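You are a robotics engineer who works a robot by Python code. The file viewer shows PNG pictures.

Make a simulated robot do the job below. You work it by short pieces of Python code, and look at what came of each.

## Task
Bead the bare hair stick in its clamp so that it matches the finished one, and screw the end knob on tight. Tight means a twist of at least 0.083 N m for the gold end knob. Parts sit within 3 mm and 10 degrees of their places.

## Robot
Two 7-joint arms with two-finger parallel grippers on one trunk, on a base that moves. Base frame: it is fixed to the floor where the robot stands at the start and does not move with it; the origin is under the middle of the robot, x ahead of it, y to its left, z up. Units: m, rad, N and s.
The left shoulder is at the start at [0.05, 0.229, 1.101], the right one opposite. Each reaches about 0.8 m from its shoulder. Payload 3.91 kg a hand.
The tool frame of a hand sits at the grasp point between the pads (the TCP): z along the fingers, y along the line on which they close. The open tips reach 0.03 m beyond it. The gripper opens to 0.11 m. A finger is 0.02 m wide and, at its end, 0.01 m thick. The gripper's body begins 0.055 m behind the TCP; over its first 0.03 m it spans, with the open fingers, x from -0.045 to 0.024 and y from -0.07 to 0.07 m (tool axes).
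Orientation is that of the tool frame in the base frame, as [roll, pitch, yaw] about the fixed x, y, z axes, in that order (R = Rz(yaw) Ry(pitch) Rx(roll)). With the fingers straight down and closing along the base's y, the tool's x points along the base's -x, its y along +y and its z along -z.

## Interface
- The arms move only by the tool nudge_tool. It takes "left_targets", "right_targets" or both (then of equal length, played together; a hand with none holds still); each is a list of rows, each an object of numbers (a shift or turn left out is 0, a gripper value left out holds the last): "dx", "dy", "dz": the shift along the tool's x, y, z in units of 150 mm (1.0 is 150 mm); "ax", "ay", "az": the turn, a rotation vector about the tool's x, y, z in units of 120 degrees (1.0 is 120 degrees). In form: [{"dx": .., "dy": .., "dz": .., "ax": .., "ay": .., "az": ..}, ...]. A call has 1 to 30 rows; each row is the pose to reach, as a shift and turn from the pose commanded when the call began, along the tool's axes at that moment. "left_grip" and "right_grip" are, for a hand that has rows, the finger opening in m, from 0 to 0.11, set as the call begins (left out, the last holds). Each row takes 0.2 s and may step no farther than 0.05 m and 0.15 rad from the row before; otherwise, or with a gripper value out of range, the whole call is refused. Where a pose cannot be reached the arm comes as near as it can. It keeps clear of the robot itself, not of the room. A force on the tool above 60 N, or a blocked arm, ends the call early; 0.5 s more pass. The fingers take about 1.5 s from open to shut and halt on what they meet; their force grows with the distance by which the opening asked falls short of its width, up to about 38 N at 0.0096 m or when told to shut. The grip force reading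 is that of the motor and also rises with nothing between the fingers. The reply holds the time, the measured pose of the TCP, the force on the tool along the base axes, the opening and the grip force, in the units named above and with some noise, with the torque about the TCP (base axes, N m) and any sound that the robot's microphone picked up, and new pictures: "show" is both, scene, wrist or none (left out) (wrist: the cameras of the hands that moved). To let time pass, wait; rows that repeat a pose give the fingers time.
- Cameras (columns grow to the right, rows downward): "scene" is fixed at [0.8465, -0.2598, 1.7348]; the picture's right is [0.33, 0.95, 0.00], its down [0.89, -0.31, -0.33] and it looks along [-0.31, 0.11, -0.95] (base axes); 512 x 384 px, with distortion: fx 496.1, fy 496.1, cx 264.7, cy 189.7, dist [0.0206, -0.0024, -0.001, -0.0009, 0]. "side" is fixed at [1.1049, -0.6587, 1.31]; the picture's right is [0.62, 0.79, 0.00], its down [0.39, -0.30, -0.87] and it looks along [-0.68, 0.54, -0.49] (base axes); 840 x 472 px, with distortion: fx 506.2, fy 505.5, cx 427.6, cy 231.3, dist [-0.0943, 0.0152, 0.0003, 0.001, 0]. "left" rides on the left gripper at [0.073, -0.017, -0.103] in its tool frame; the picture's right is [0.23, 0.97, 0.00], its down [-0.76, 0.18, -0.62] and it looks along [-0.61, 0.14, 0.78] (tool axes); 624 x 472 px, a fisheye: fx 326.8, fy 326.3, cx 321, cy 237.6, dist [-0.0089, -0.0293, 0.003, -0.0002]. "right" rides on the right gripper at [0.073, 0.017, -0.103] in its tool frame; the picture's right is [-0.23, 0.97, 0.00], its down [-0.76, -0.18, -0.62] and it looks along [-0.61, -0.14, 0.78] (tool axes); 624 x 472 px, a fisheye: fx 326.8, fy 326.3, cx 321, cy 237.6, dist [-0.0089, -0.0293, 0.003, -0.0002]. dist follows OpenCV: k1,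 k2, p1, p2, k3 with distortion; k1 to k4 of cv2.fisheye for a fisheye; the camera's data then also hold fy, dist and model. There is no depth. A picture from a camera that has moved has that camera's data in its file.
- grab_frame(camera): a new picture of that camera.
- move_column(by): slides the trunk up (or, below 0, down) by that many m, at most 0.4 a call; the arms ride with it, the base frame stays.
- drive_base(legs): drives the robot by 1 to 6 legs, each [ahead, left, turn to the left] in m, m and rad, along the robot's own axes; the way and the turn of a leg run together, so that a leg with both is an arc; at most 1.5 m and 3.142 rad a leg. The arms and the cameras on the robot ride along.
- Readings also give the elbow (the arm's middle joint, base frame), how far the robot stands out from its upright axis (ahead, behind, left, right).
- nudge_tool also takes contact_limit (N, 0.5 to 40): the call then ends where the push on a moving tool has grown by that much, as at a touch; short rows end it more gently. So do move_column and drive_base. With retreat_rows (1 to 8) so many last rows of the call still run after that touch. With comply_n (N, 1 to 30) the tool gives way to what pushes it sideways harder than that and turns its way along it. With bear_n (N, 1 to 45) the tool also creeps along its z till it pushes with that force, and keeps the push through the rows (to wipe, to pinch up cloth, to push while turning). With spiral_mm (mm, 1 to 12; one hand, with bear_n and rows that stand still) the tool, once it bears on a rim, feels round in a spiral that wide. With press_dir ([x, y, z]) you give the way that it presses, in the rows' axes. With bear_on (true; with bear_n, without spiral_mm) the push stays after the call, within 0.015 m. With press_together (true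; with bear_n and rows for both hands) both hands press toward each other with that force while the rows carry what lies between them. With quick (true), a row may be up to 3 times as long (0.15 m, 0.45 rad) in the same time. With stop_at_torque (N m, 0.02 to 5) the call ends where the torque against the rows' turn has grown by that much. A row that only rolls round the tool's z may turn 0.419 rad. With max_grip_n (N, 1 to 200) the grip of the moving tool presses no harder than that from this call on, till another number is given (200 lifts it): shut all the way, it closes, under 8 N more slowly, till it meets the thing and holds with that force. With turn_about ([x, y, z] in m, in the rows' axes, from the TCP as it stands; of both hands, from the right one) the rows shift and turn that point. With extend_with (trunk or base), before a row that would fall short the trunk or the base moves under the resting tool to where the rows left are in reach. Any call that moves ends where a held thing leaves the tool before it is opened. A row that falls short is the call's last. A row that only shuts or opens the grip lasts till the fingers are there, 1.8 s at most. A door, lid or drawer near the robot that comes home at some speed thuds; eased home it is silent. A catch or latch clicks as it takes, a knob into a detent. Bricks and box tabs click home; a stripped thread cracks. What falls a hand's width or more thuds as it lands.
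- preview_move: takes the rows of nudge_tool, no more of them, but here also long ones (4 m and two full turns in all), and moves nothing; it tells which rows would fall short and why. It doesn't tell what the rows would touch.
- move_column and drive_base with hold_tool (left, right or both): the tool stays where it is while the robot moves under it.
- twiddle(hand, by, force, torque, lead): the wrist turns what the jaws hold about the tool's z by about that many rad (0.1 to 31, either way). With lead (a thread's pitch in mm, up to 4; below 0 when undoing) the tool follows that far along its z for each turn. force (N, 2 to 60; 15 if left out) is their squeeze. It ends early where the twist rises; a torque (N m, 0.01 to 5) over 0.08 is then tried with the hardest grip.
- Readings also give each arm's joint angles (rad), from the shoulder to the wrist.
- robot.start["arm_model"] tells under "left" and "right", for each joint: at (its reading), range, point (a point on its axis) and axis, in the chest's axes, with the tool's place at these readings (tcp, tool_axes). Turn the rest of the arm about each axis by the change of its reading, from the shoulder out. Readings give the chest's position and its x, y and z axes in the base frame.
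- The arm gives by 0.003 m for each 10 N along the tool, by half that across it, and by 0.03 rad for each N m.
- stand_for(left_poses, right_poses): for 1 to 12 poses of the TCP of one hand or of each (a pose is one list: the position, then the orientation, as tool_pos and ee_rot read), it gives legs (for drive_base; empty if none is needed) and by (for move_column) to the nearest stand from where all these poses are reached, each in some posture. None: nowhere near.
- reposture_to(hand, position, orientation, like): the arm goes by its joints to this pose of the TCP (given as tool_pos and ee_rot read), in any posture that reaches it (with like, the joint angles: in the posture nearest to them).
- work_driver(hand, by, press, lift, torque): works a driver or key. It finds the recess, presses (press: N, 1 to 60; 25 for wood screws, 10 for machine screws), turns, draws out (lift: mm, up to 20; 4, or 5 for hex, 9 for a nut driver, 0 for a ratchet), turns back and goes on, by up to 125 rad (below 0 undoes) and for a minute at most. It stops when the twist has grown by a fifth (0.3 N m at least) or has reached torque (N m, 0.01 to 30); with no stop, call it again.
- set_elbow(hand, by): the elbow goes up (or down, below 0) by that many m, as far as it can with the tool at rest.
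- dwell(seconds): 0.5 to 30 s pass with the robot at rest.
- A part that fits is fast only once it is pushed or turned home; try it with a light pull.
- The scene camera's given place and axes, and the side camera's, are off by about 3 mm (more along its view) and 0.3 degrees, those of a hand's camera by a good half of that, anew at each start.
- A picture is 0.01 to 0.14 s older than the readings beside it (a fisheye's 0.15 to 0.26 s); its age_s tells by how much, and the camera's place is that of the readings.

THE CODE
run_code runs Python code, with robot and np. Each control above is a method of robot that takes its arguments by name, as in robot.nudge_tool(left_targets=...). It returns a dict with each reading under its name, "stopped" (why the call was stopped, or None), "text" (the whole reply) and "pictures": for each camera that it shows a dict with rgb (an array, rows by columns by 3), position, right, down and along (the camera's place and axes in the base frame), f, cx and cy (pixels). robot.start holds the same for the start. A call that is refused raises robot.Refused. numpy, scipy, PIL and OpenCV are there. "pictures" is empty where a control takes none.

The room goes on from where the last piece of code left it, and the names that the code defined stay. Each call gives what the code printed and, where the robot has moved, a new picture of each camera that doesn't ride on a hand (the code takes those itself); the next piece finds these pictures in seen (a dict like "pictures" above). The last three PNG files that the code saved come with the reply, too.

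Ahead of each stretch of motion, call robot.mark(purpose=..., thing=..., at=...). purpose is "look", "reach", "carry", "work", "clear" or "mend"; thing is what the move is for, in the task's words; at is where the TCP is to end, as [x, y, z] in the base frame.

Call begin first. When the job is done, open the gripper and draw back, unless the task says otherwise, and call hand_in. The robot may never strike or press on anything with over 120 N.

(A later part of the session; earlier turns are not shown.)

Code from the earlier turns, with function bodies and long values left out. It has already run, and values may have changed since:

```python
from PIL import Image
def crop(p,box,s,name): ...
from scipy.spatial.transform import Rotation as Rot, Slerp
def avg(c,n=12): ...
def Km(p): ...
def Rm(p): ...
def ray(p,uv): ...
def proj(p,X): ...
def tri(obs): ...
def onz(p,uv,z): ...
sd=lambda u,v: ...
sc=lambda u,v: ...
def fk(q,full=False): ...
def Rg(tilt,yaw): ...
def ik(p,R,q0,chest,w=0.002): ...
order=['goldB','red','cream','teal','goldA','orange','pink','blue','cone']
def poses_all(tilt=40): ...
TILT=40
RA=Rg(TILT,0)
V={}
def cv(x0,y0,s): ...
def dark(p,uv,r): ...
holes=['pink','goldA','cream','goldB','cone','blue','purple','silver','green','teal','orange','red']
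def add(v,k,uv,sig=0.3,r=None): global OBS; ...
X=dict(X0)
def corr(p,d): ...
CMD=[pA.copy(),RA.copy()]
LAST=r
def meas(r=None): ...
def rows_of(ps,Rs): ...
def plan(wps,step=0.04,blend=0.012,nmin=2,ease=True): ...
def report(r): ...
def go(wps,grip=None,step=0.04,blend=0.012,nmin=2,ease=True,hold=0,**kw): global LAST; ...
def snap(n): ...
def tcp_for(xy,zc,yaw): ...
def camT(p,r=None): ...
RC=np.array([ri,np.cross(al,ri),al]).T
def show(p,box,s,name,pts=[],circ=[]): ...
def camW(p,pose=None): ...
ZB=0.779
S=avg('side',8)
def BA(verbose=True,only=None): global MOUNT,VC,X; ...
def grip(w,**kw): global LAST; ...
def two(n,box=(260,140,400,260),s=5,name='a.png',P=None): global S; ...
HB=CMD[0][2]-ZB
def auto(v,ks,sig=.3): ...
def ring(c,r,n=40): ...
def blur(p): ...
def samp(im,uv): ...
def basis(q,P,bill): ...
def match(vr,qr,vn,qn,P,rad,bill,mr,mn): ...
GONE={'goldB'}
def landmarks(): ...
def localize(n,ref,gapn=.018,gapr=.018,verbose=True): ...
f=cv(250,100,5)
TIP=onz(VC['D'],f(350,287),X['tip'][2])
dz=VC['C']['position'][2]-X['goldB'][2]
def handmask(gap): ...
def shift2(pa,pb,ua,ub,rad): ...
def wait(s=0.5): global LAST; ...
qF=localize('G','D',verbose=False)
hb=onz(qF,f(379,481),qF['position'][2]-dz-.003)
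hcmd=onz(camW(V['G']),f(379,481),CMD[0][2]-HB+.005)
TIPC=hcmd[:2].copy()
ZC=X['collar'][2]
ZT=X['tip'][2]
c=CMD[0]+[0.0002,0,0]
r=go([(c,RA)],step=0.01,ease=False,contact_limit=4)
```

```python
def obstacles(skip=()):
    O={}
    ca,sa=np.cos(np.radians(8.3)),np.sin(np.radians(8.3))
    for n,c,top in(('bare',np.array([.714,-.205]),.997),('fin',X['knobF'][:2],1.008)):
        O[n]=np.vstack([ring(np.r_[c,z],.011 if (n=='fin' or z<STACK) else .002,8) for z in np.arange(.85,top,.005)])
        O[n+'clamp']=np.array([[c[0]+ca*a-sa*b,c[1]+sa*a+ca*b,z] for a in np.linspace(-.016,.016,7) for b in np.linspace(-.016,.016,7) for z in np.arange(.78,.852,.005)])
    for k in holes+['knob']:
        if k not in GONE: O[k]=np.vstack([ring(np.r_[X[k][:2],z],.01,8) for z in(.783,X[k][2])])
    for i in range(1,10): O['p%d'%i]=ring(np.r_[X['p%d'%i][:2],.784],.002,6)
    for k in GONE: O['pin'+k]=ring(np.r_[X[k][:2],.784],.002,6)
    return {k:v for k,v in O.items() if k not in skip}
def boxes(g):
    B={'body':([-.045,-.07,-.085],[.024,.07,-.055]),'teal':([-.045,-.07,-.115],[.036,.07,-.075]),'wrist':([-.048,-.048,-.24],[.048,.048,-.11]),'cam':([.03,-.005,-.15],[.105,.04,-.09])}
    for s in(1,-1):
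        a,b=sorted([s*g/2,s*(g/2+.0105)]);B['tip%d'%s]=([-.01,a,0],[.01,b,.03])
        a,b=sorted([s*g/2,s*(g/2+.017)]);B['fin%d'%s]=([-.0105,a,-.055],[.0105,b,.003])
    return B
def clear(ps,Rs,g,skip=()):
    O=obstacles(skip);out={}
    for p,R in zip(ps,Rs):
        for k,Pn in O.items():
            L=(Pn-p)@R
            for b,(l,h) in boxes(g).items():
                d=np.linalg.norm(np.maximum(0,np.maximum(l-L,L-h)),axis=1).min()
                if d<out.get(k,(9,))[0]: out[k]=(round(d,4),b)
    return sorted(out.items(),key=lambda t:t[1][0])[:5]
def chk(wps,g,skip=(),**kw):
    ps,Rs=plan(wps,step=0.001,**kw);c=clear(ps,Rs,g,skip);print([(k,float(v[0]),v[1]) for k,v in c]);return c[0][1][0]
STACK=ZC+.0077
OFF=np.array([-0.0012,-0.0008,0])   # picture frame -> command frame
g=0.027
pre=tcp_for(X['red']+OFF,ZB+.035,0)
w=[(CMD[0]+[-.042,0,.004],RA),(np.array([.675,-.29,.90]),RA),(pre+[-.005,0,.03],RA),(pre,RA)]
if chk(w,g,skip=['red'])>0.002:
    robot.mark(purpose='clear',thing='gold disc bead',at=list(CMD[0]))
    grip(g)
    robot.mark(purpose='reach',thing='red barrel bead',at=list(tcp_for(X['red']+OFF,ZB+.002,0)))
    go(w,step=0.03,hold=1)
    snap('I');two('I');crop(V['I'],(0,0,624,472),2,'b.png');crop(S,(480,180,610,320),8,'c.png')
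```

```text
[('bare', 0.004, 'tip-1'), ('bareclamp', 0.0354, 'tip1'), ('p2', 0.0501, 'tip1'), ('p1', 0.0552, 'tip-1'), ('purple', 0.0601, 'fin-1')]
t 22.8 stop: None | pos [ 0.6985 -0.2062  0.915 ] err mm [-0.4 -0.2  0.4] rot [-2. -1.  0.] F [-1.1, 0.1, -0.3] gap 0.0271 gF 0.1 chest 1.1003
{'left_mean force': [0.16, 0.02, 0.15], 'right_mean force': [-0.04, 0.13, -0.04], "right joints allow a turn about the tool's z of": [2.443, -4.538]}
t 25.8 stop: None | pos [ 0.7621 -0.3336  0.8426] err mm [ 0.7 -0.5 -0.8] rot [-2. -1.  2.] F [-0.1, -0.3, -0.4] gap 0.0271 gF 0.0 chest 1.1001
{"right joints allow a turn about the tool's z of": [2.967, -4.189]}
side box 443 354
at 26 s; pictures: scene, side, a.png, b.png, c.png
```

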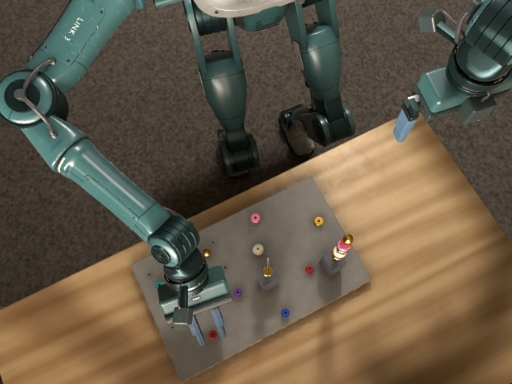

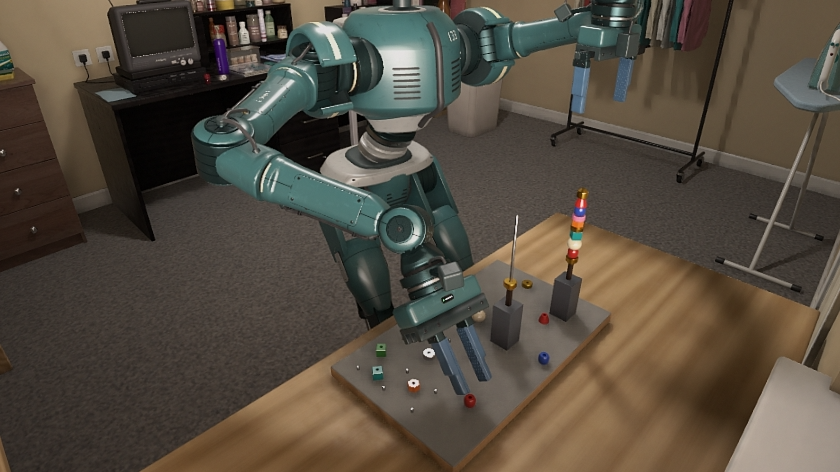

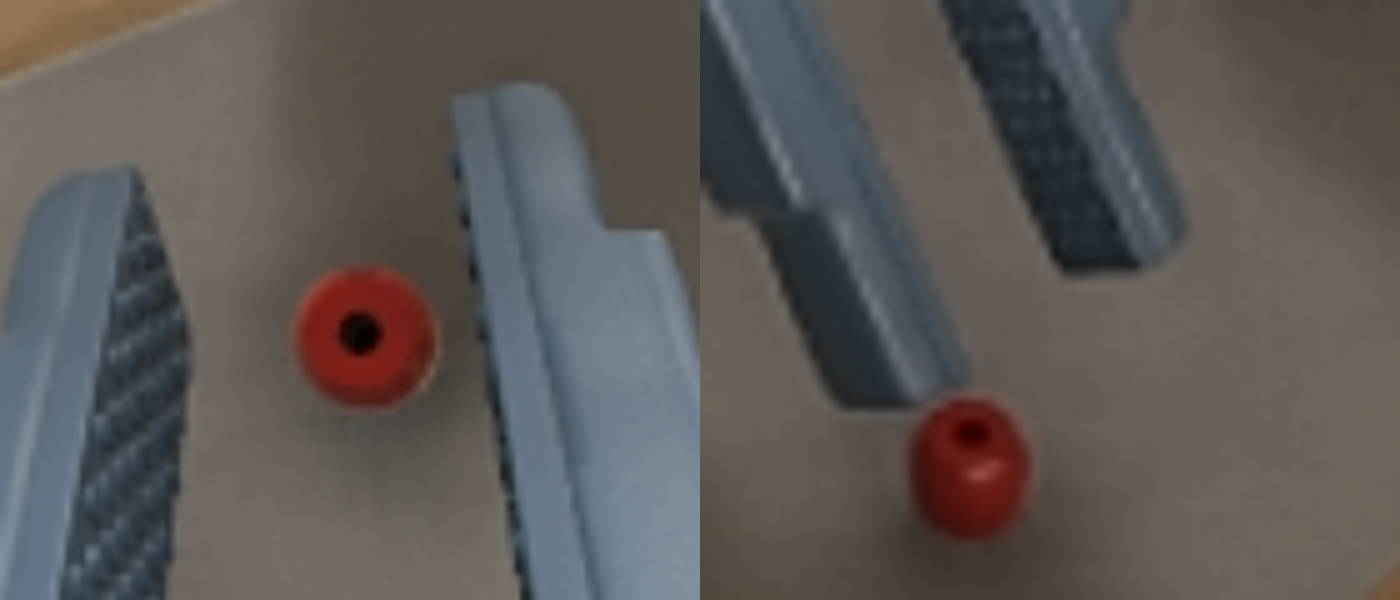

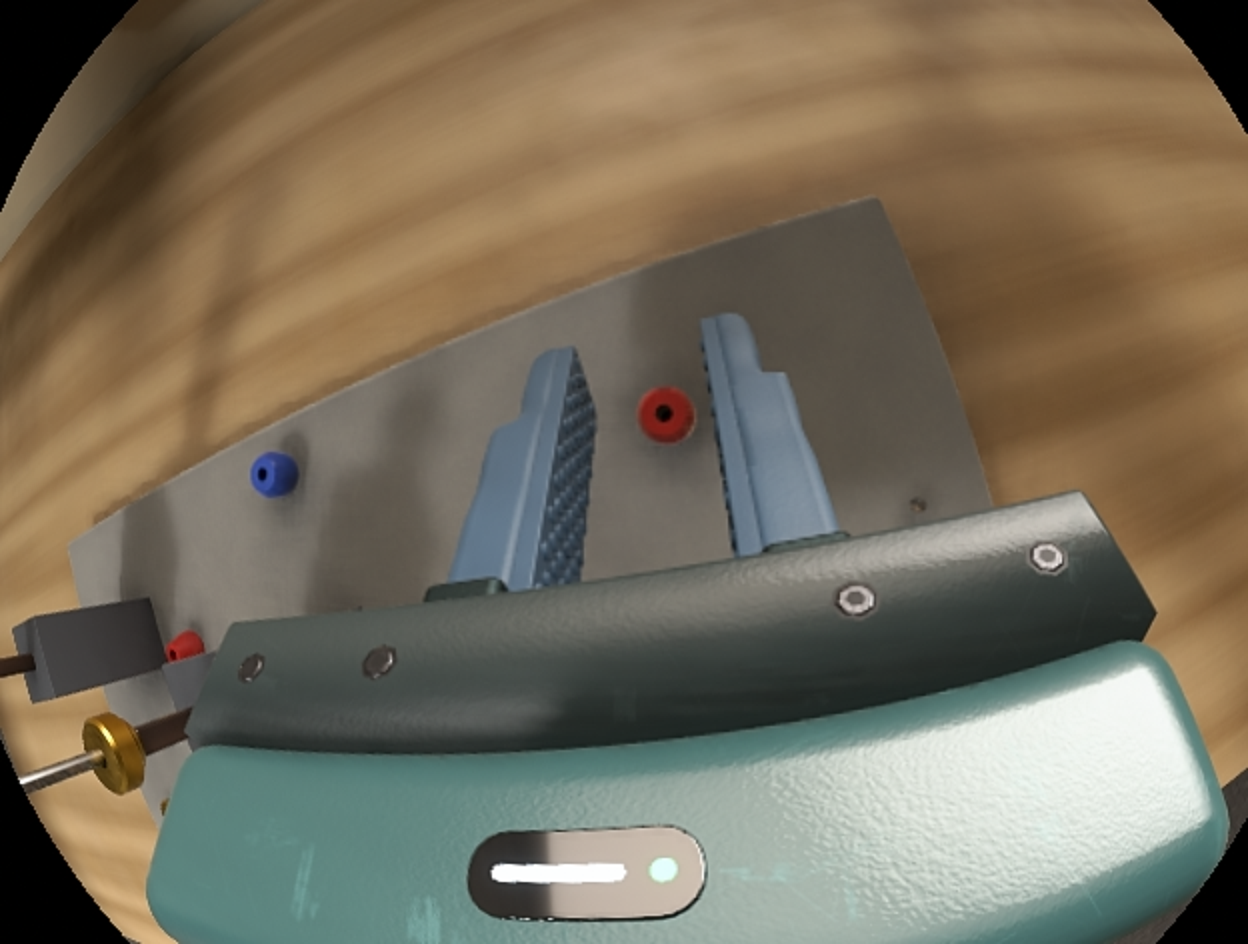

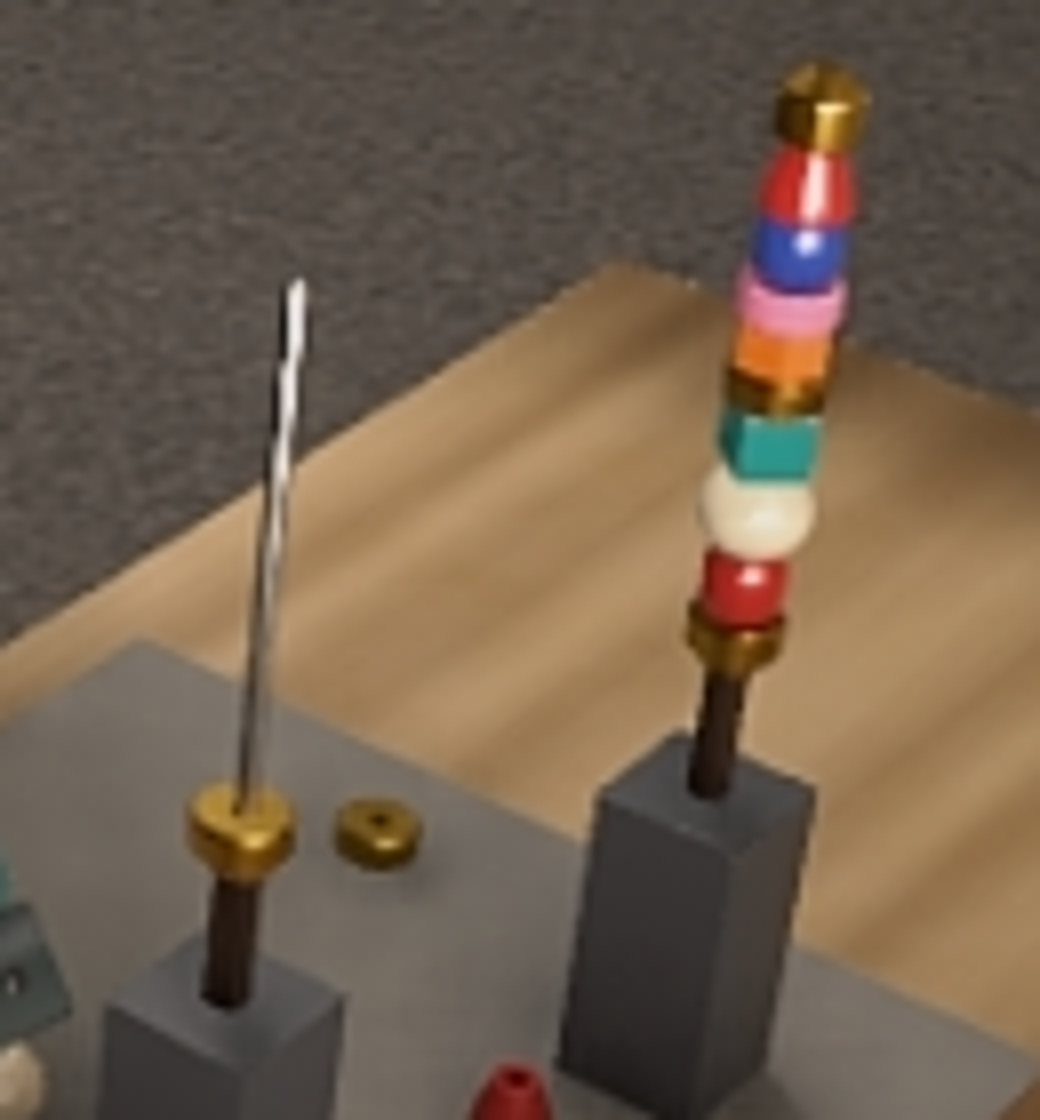

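```python
H={k:X[k][2]-.7787 for k in holes};print({k:round(v*1e3,1) for k,v in H.items()},sum(H[k] for k in order))
def findhole(n,P,r_=None):
    q=camW(V[n]);uv=proj(q,P);r_=r_ or 0.0034*326/np.linalg.norm(P-q['position'])
    u2=dark(V[n],dark(V[n],uv,r_+2),r_);return u2,onz(q,u2,P[2])
def pick(k,n,yaw=0,zc=.002,force=15,g=None):
    global HB,UH,HOFF
    R=Rg(TILT,yaw)
    u,b=findhole(n,X[k]+OFF);print('bead',b,(b-X[k]-OFF)*1e3)
    assert np.linalg.norm(b-X[k]-OFF)<.004
    r=go([(tcp_for(b,ZB+zc,yaw),R)],grip=g,step=0.02,contact_limit=3)
    assert not r['stopped']
    r=grip(0,max_grip_n=force);HB=CMD[0][2]-ZB
    snap(k+'g');UH,b=findhole(k+'g',b);HOFF=R.T@(b-CMD[0]);print('hole px',UH,'offset',b-CMD[0])
    GONE.add(k);return r
def over(k,yaw=0,above=.004):
    R=Rg(TILT,yaw);p=np.r_[TIPC,0]-R@HOFF;p[2]=ZT+HB+above;return p,R
VC['G']=qF
def aim(k,n,ref='D'):
    snap(n);u,b=findhole(n,CMD[0]+CMD[1]@HOFF)
    q=localize(n,ref,gapn=LAST['right_finger_gap'],verbose=False);VC[n]=q
    d=camW(V[n])['position'][2]-(CMD[0][2]-HB+H[k])
    h=onz(q,UH,q['position'][2]-d);e=(TIP-h)[:2]
    print('hole px now',u,'was',UH,'| needed by pictures mm',e*1e3)
    global S
    S=avg('side',8);V[n]['side']=S;qs=VC['side']
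    im1=show(V[n],(295,165,355,225),12,'a.png',[UH],[proj(q,ring(np.r_[TIP[:2],h[2]-H[k]-(CMD[0][2]-HB-ZT)],.0019))])
    im2=show(S,(495,183,545,231),15,'a.png');Image.fromarray(np.hstack([im1,im2])).save('a.png')
    return e
r=pick('red','I')
if .011<r['right_finger_gap']<.018:
    p,R=over('red')
    w=[(CMD[0]+[0,0,.05],R),(np.array([.715,-.30,1.0]),R),(p+[0,-.035,.016],R),(p+[0,0,.012],R),(p,R)]
    if chk(w,.015,skip=['pinred'])>0.002:
        robot.mark(purpose='carry',thing='red barrel bead',at=[p[0],p[1],STACK+HB])
        go(w,step=.03,blend=.008,hold=1);e=aim('red','redo')
```

```text
{'pink': np.float64(7.1), 'goldA': np.float64(6.9), 'cream': np.float64(16.8), 'goldB': np.float64(7.3), 'cone': np.float64(12.3), 'blue': np.float64(12.9), 'purple': np.float64(13.3), 'silver': np.float64(7.4), 'green': np.float64(13.3), 'teal': np.float64(13.3), 'orange': np.float64(9.4), 'red': np.float64(13.4)} 0.09938327043044481
bead [ 0.7734 -0.3327  0.7921] [-0.4764  0.4143  0.    ]
t 27.4 stop: None | pos [ 0.7616 -0.3328  0.8103] err mm [ 0.7 -0.1 -0.1] rot [-2. -1.  0.] F [0.1, 0.5, 0.1] gap 0.0271 gF 0.1 chest 1.1001
{"right joints allow a turn about the tool's z of": [2.967, -4.363]}
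t 28.6 stop: None | pos [ 0.7616 -0.3327  0.8105] err mm [ 0.7 -0.   0.1] rot [-2. -1.  0.] F [0.3, 0.3, 0.4] gap 0.0147 gF 12.5 chest 1.1001
{'left_mean force': [-0.11, 0.03, -0.12], 'right_mean force': [0.22, 0.05, -0.05], "right joints allow a turn about the tool's z of": [2.967, -4.363]}
hole px [323.8649 198.5835] offset [ 0.0118  0.0001 -0.0183]
[('bare', 0.0089, 'tip-1'), ('p2', 0.0296, 'fin1'), ('p1', 0.0347, 'fin-1'), ('purple', 0.038, 'body'), ('orange', 0.0382, 'body')]
t 31.8 stop: None | pos [ 0.7034 -0.2054  1.0322] err mm [2.3 0.6 0.2] rot [-2. -1.  0.] F [-0.1, -0.5, 0.6] gap 0.0147 gF 13.0 chest 1.1002
{"right joints allow a turn about the tool's z of": [2.094, -4.189]}
n 13 rms 0.67 cam vs cmd [1.   0.89 3.79] [ 0.2 -2.8 -3.1]
hole px now [323.4539 196.8827] was [323.8649 198.5835] | needed by pictures mm [-0.0282  0.658 ]
at 32 s; pictures: scene, side, a.png
```

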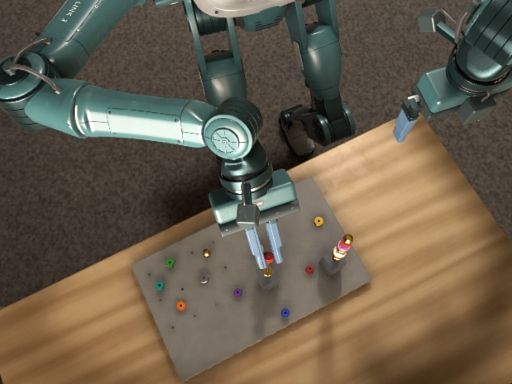

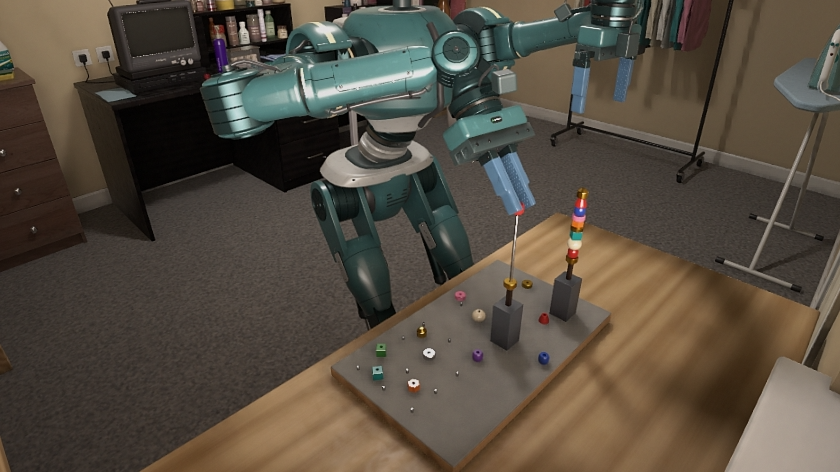

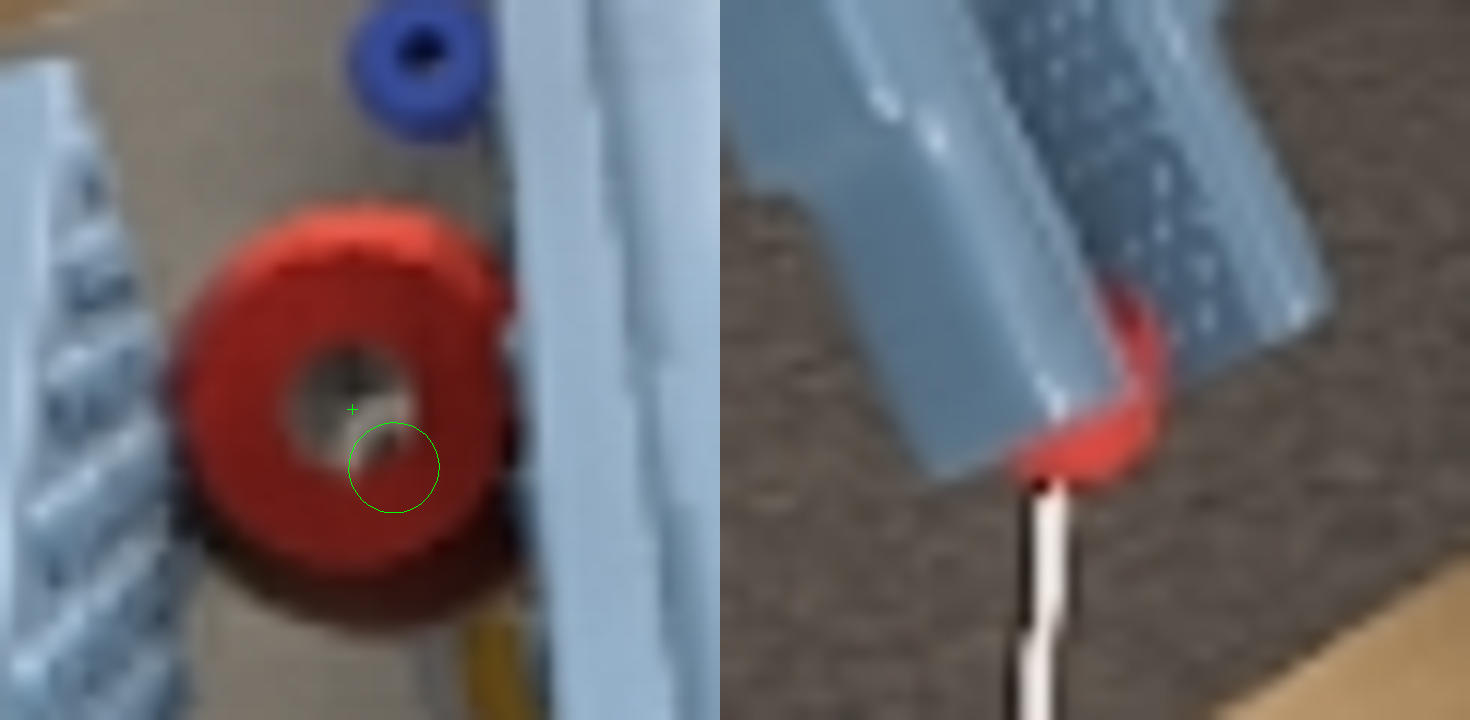

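```python
wait();e=aim('red','redo2');print(V['redo']['position'],V['redo2']['position'],camW(V['redo'])['position'])
for n in['C','D','E','F2','G','H','I','redg','redo','redo2']:
    c=V[n]['cmd'];print(n,((V[n]['position']-c[0]-c[1]@[.073,.017,-.103])*1e3).round(1),((V[n]['tcp'][0]-c[0])*1e3).round(1),(Rot.from_matrix(Rm(V[n])@RC.T@c[1].T).as_rotvec()*1e3).round(1))
```

```text
t 32.3 stop: None | pos [ 0.7033 -0.2055  1.0322] err mm [2.2 0.5 0.2] rot [-2. -1.  0.] F [0.1, 0.4, -0.2] gap 0.0147 gF 13.0 chest 1.1002
{'left_mean force': [-0.13, 0.3, -0.38], 'right_mean force': [0.19, 0.33, -0.03]}
n 13 rms 0.60 cam vs cmd [1.36 1.15 2.04] [ 1.1 -2.9 -2.7]
hole px now [323.016  197.0666] was [323.8649 198.5835] | needed by pictures mm [-0.4001  0.2514]
[ 0.6906 -0.2215  1.158 ] [ 0.6906 -0.2216  1.1581] [ 0.6904 -0.222   1.1582]
C [-1.2  1.3 -1.3] [-0.1 -0.3  0.5] [-2.5 -4.9 -0.3]
D [ 0.   0.4 -0.7] [ 0.4  0.1 -0.7] [-2.2 -2.  -1.7]
E [-0.3  1.3  0.2] [-0.2 -0.6 -0.1] [-0.8 -3.6 -0.8]
F2 [-0.2  1.3 -0.2] [ 1.  -0.2 -1.2] [-0.2 -2.1 -0.2]
G [-1.1  0.7 -0.7] [0.3 0.3 0.9] [ 0.8 -1.6 -1.2]
H [-0.6  0.7  0.6] [-0.3 -0.2  0.5] [-0.6 -2.5 -0.9]
I [-0.9  0.7 -1.2] [ 0.7 -0.5 -0.8] [-0.5 -3.3 -0.4]
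redg [ 0.5  0.8 -0.5] [ 0.7 -0.   0.1] [-0.2 -2.6 -1.9]
redo [-0.2  1.5  0.1] [2.3 0.6 0.2] [ 0.3 -3.4 -2.1]
redo2 [-0.2  1.4  0.2] [2.2 0.5 0.2] [ 0.3 -3.3 -1.3]
at 32 s; pictures: scene, side, a.png
```

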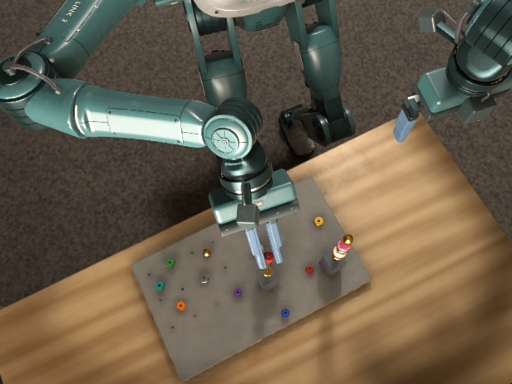

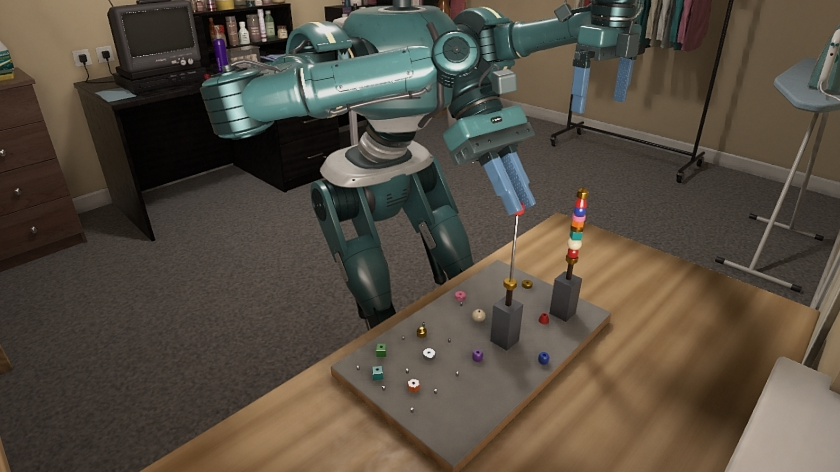

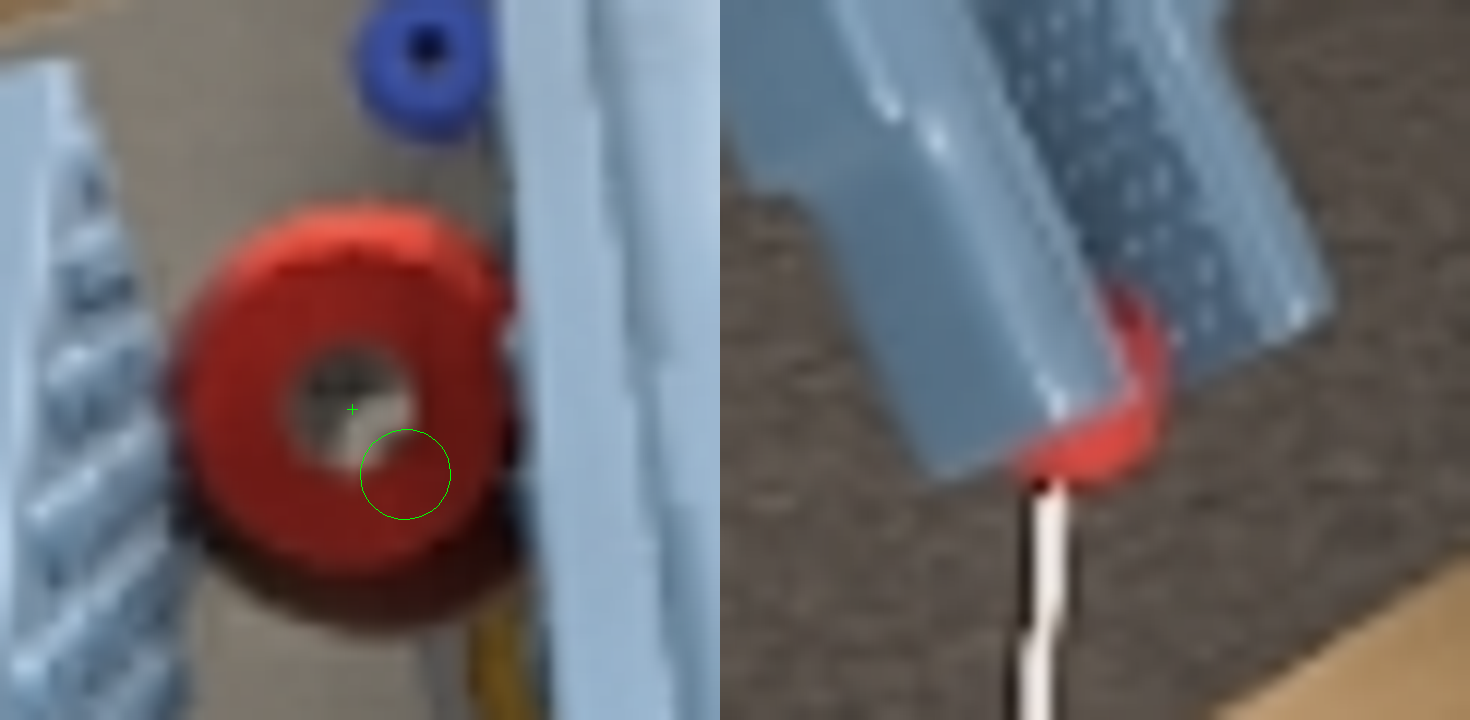

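```python
def thread(e,depth=.013):
    c=CMD[0]+np.r_[e,0];R=CMD[1]
    return go([(c+[0,0,-0.0003],R),(c+[0,0,-depth],R)],step=0.002,blend=0.0003,contact_limit=2)
def slide(k):
    c=CMD[0].copy();c[2]=STACK+HB+0.0015
    r=go([(c,CMD[1])],step=0.01,ease=False,contact_limit=4);snap(k+'s');two(k+'s');return r
r=thread([-0.001,0])
if not r['stopped']: slide('red')
else: print(r['text']);wait();e=aim('red','redo3')
```

```text
t 34.5 stop: None | pos [ 0.701  -0.2067  1.0194] err mm [ 0.9 -0.7  0.4] rot [-2. -1.  2.] F [-0.3, 0.7, 0.4] gap 0.0147 gF 12.5 chest 1.1002
{"right joints allow a turn about the tool's z of": [2.618, -4.189]}
t 38.8 stop: None | pos [ 0.7009 -0.2061  0.9239] err mm [ 0.8 -0.1  1.6] rot [-2. -1.  0.] F [0.2, 0.3, 0.1] gap 0.0146 gF 12.4 chest 1.1023
{"right joints allow a turn about the tool's z of": [2.618, -4.538]}
side box 483 247
at 39 s; pictures: scene, side, a.png
```

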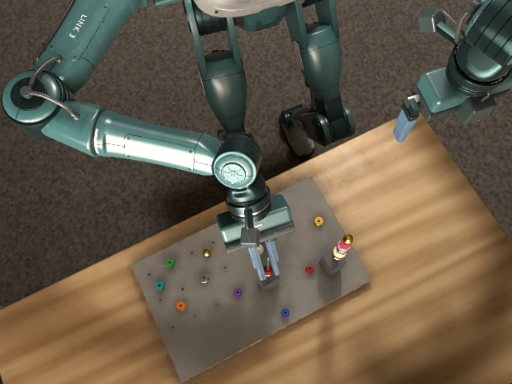

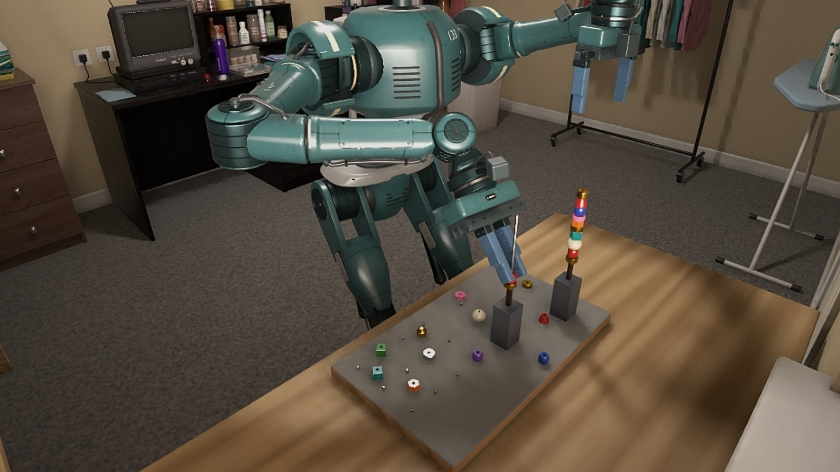

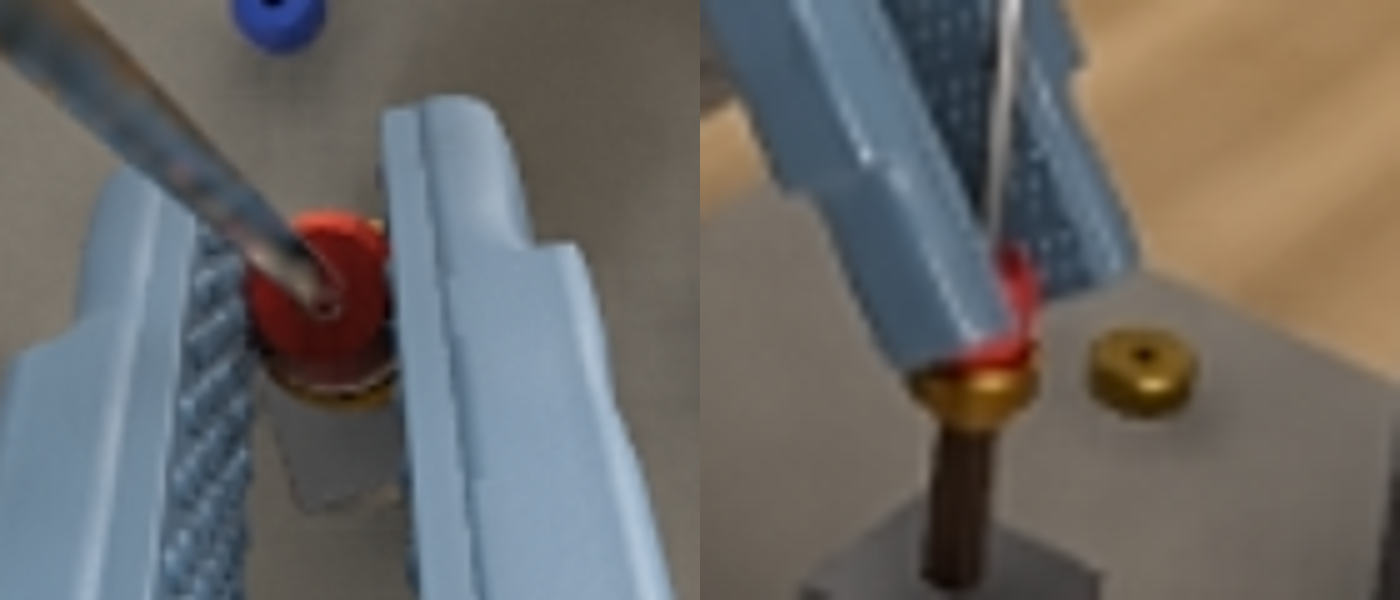

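```python
STACK=ZC+H['goldB']+H['red']+.0005
g=0.032
pre=tcp_for(X['cream']+OFF,ZB+.035,0)
w=[(CMD[0]+[-.05,0,.003],RA),(pre+[0,0,.03],RA),(pre,RA)]
if chk(w,g,skip=['cream'])>0.002:
    robot.mark(purpose='clear',thing='red barrel bead',at=list(CMD[0]))
    grip(g)
    robot.mark(purpose='reach',thing='cream ball bead',at=list(tcp_for(X['cream']+OFF,ZB+.002,0)))
    go(w,step=0.03,hold=1)
    snap('J');two('J');crop(V['J'],(0,0,624,472),2,'b.png');crop(S,(480,180,610,320),8,'c.png');print(findhole('J',X['cream']+OFF),X['cream']+OFF)
```

```text
[('bare', 0.004, 'tip-1'), ('bareclamp', 0.0298, 'tip-1'), ('pingoldB', 0.0339, 'tip1'), ('p6', 0.0526, 'tip1'), ('p7', 0.0529, 'tip-1')]
t 39.4 stop: None | pos [ 0.7008 -0.2061  0.9238] err mm [ 0.7 -0.1  1.5] rot [-2. -1.  2.] F [0.6, 0.0, 1.0] gap 0.0316 gF 0.0 chest 1.1023
{'left_mean force': [0.05, 0.08, -0.06], 'right_mean force': [0.15, 0.07, 0.33], "right joints allow a turn about the tool's z of": [2.618, -4.538]}
t 41.5 stop: None | pos [ 0.6399 -0.2034  0.8435] err mm [ 0.9 -0.4  0.1] rot [-2. -1.  2.] F [0.0, -0.5, 0.4] gap 0.0316 gF 0.1 chest 1.1021
{"right joints allow a turn about the tool's z of": [2.269, -4.887]}
side box 451 270
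(array([332.0769, 204.1446]), array([ 0.6516, -0.2034,  0.7955])) [ 0.6515 -0.203   0.7955]
at 42 s; pictures: scene, side, a.png, b.png, c.png
```

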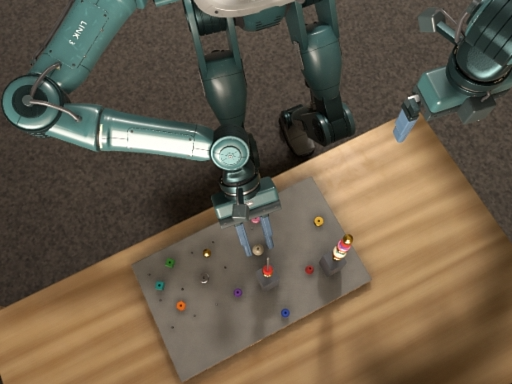

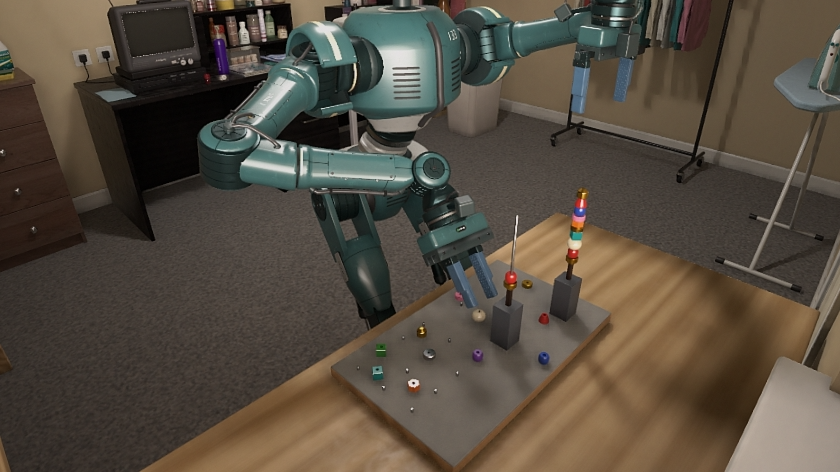

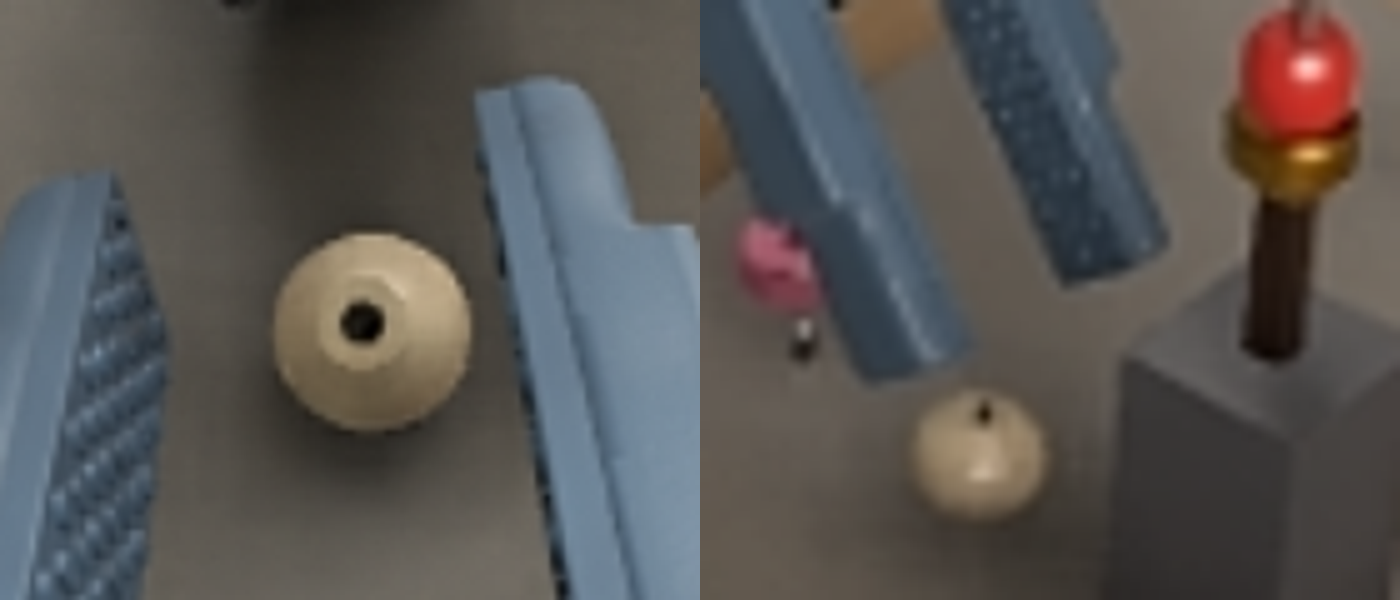

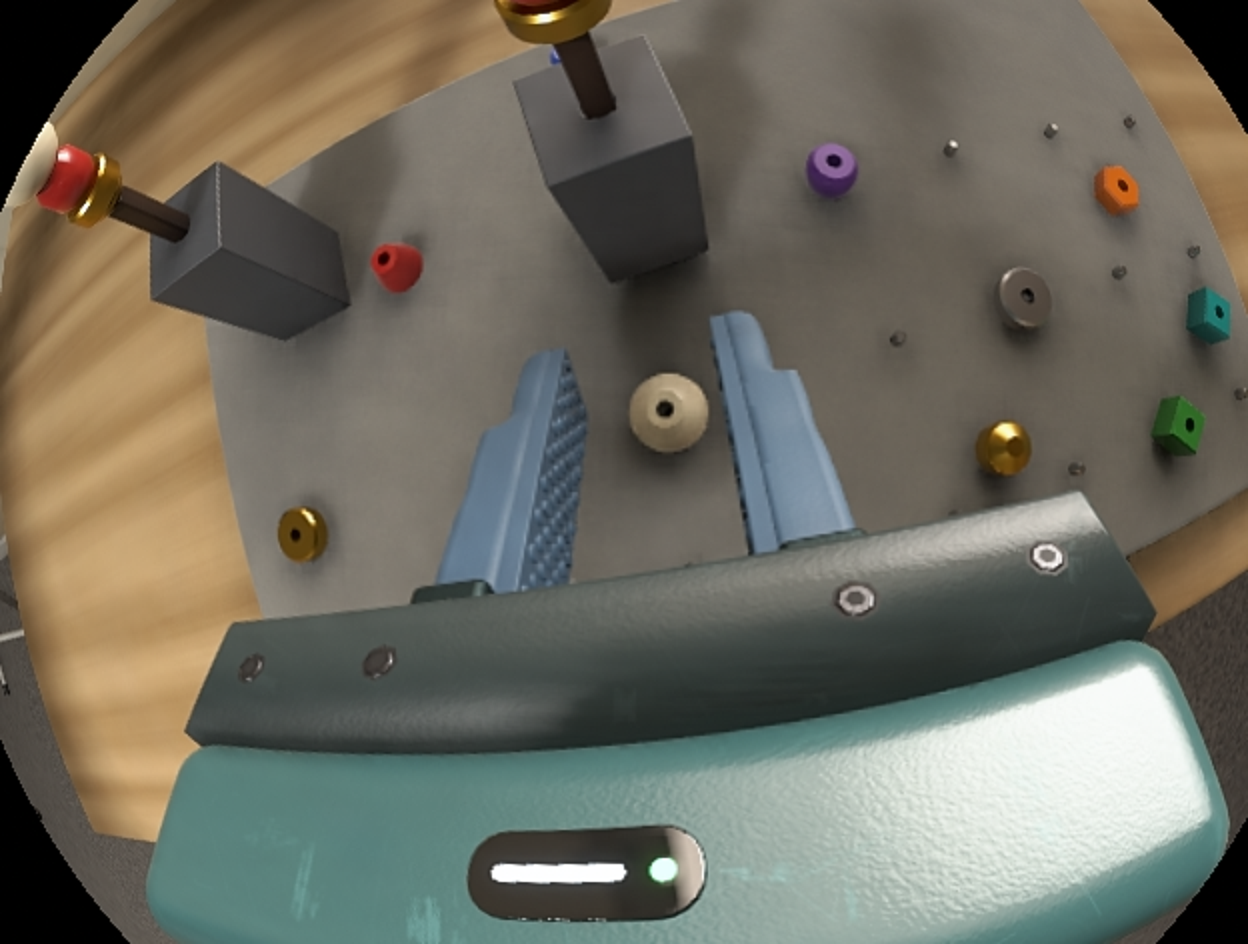

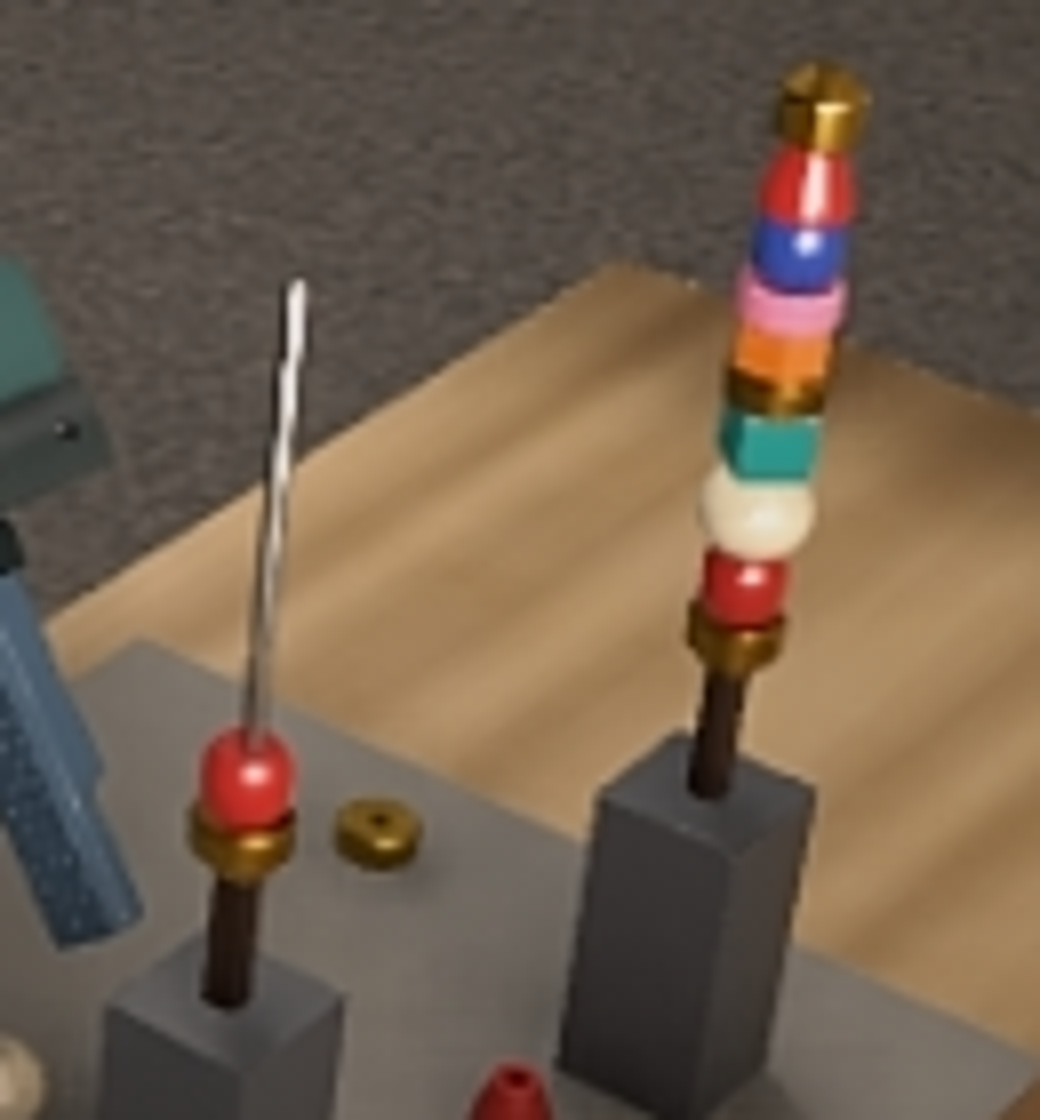

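```python
TIPC=TIPC+[-0.0002,0.0001]
r=pick('cream','J',zc=.003)
if .016<r['right_finger_gap']<.025:
    p,R=over('cream')
    w=[(CMD[0]+[0,0,.05],R),(p+[-.04,0,.0],R),(p+[-.025,0,.013],R),(p+[0,0,.011],R),(p,R)]
    if chk(w,0,skip=['pincream'])>0.002:
        robot.mark(purpose='carry',thing='cream ball bead',at=[p[0],p[1],STACK+HB])
        go(w,step=.03,blend=.007,hold=2);e=aim('cream','creamo')
        show(V['creamg'],(295,165,355,225),12,'b.png',[UH])
```

```text
bead [ 0.6516 -0.2034  0.7955] [ 0.099  -0.4034  0.    ]
t 43.3 stop: None | pos [ 0.6394 -0.205   0.8122] err mm [ 0.3 -1.6  0.8] rot [-2. -1.  0.] F [-0.4, 0.7, -0.3] gap 0.0316 gF 0.0 chest 1.1012
{"right joints allow a turn about the tool's z of": [2.269, -5.061]}
t 44.2 stop: None | pos [ 0.6394 -0.205   0.812 ] err mm [ 0.3 -1.6  0.6] rot [-2. -1.  0.] F [0.8, 0.4, -0.4] gap 0.0196 gF 13.3 chest 1.1012
{'left_mean force': [0.02, -0.02, -0.03], 'right_mean force': [0.08, 0.09, -0.04], "right joints allow a turn about the tool's z of": [2.269, -5.061]}
hole px [322.7951 196.7984] offset [ 0.0123  0.0002 -0.0159]
[('bare', 0.0086, 'tip1'), ('bareclamp', 0.0288, 'tip-1'), ('pingoldB', 0.0299, 'tip1'), ('p7', 0.0317, 'fin-1'), ('pink', 0.0377, 'fin-1')]
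t 47.3 stop: None | pos [ 0.7023 -0.2059  1.0332] err mm [1.9 0.1 0.2] rot [-2. -1.  0.] F [-0.2, -0.3, 0.5] gap 0.0195 gF 13.1 chest 1.1017
{'left_mean force': [0.51, -0.2, 0.19], 'right_mean force': [0.12, -0.27, -0.24], "right joints allow a turn about the tool's z of": [2.094, -4.189]}
n 12 rms 0.46 cam vs cmd [0.74 1.16 1.63] [ 1.2 -4.3 -4. ]
hole px now [322.289  196.5068] was [322.7951 196.7984] | needed by pictures mm [0.2046 0.1625]
at 47 s; pictures: scene, side, a.png, b.png
```

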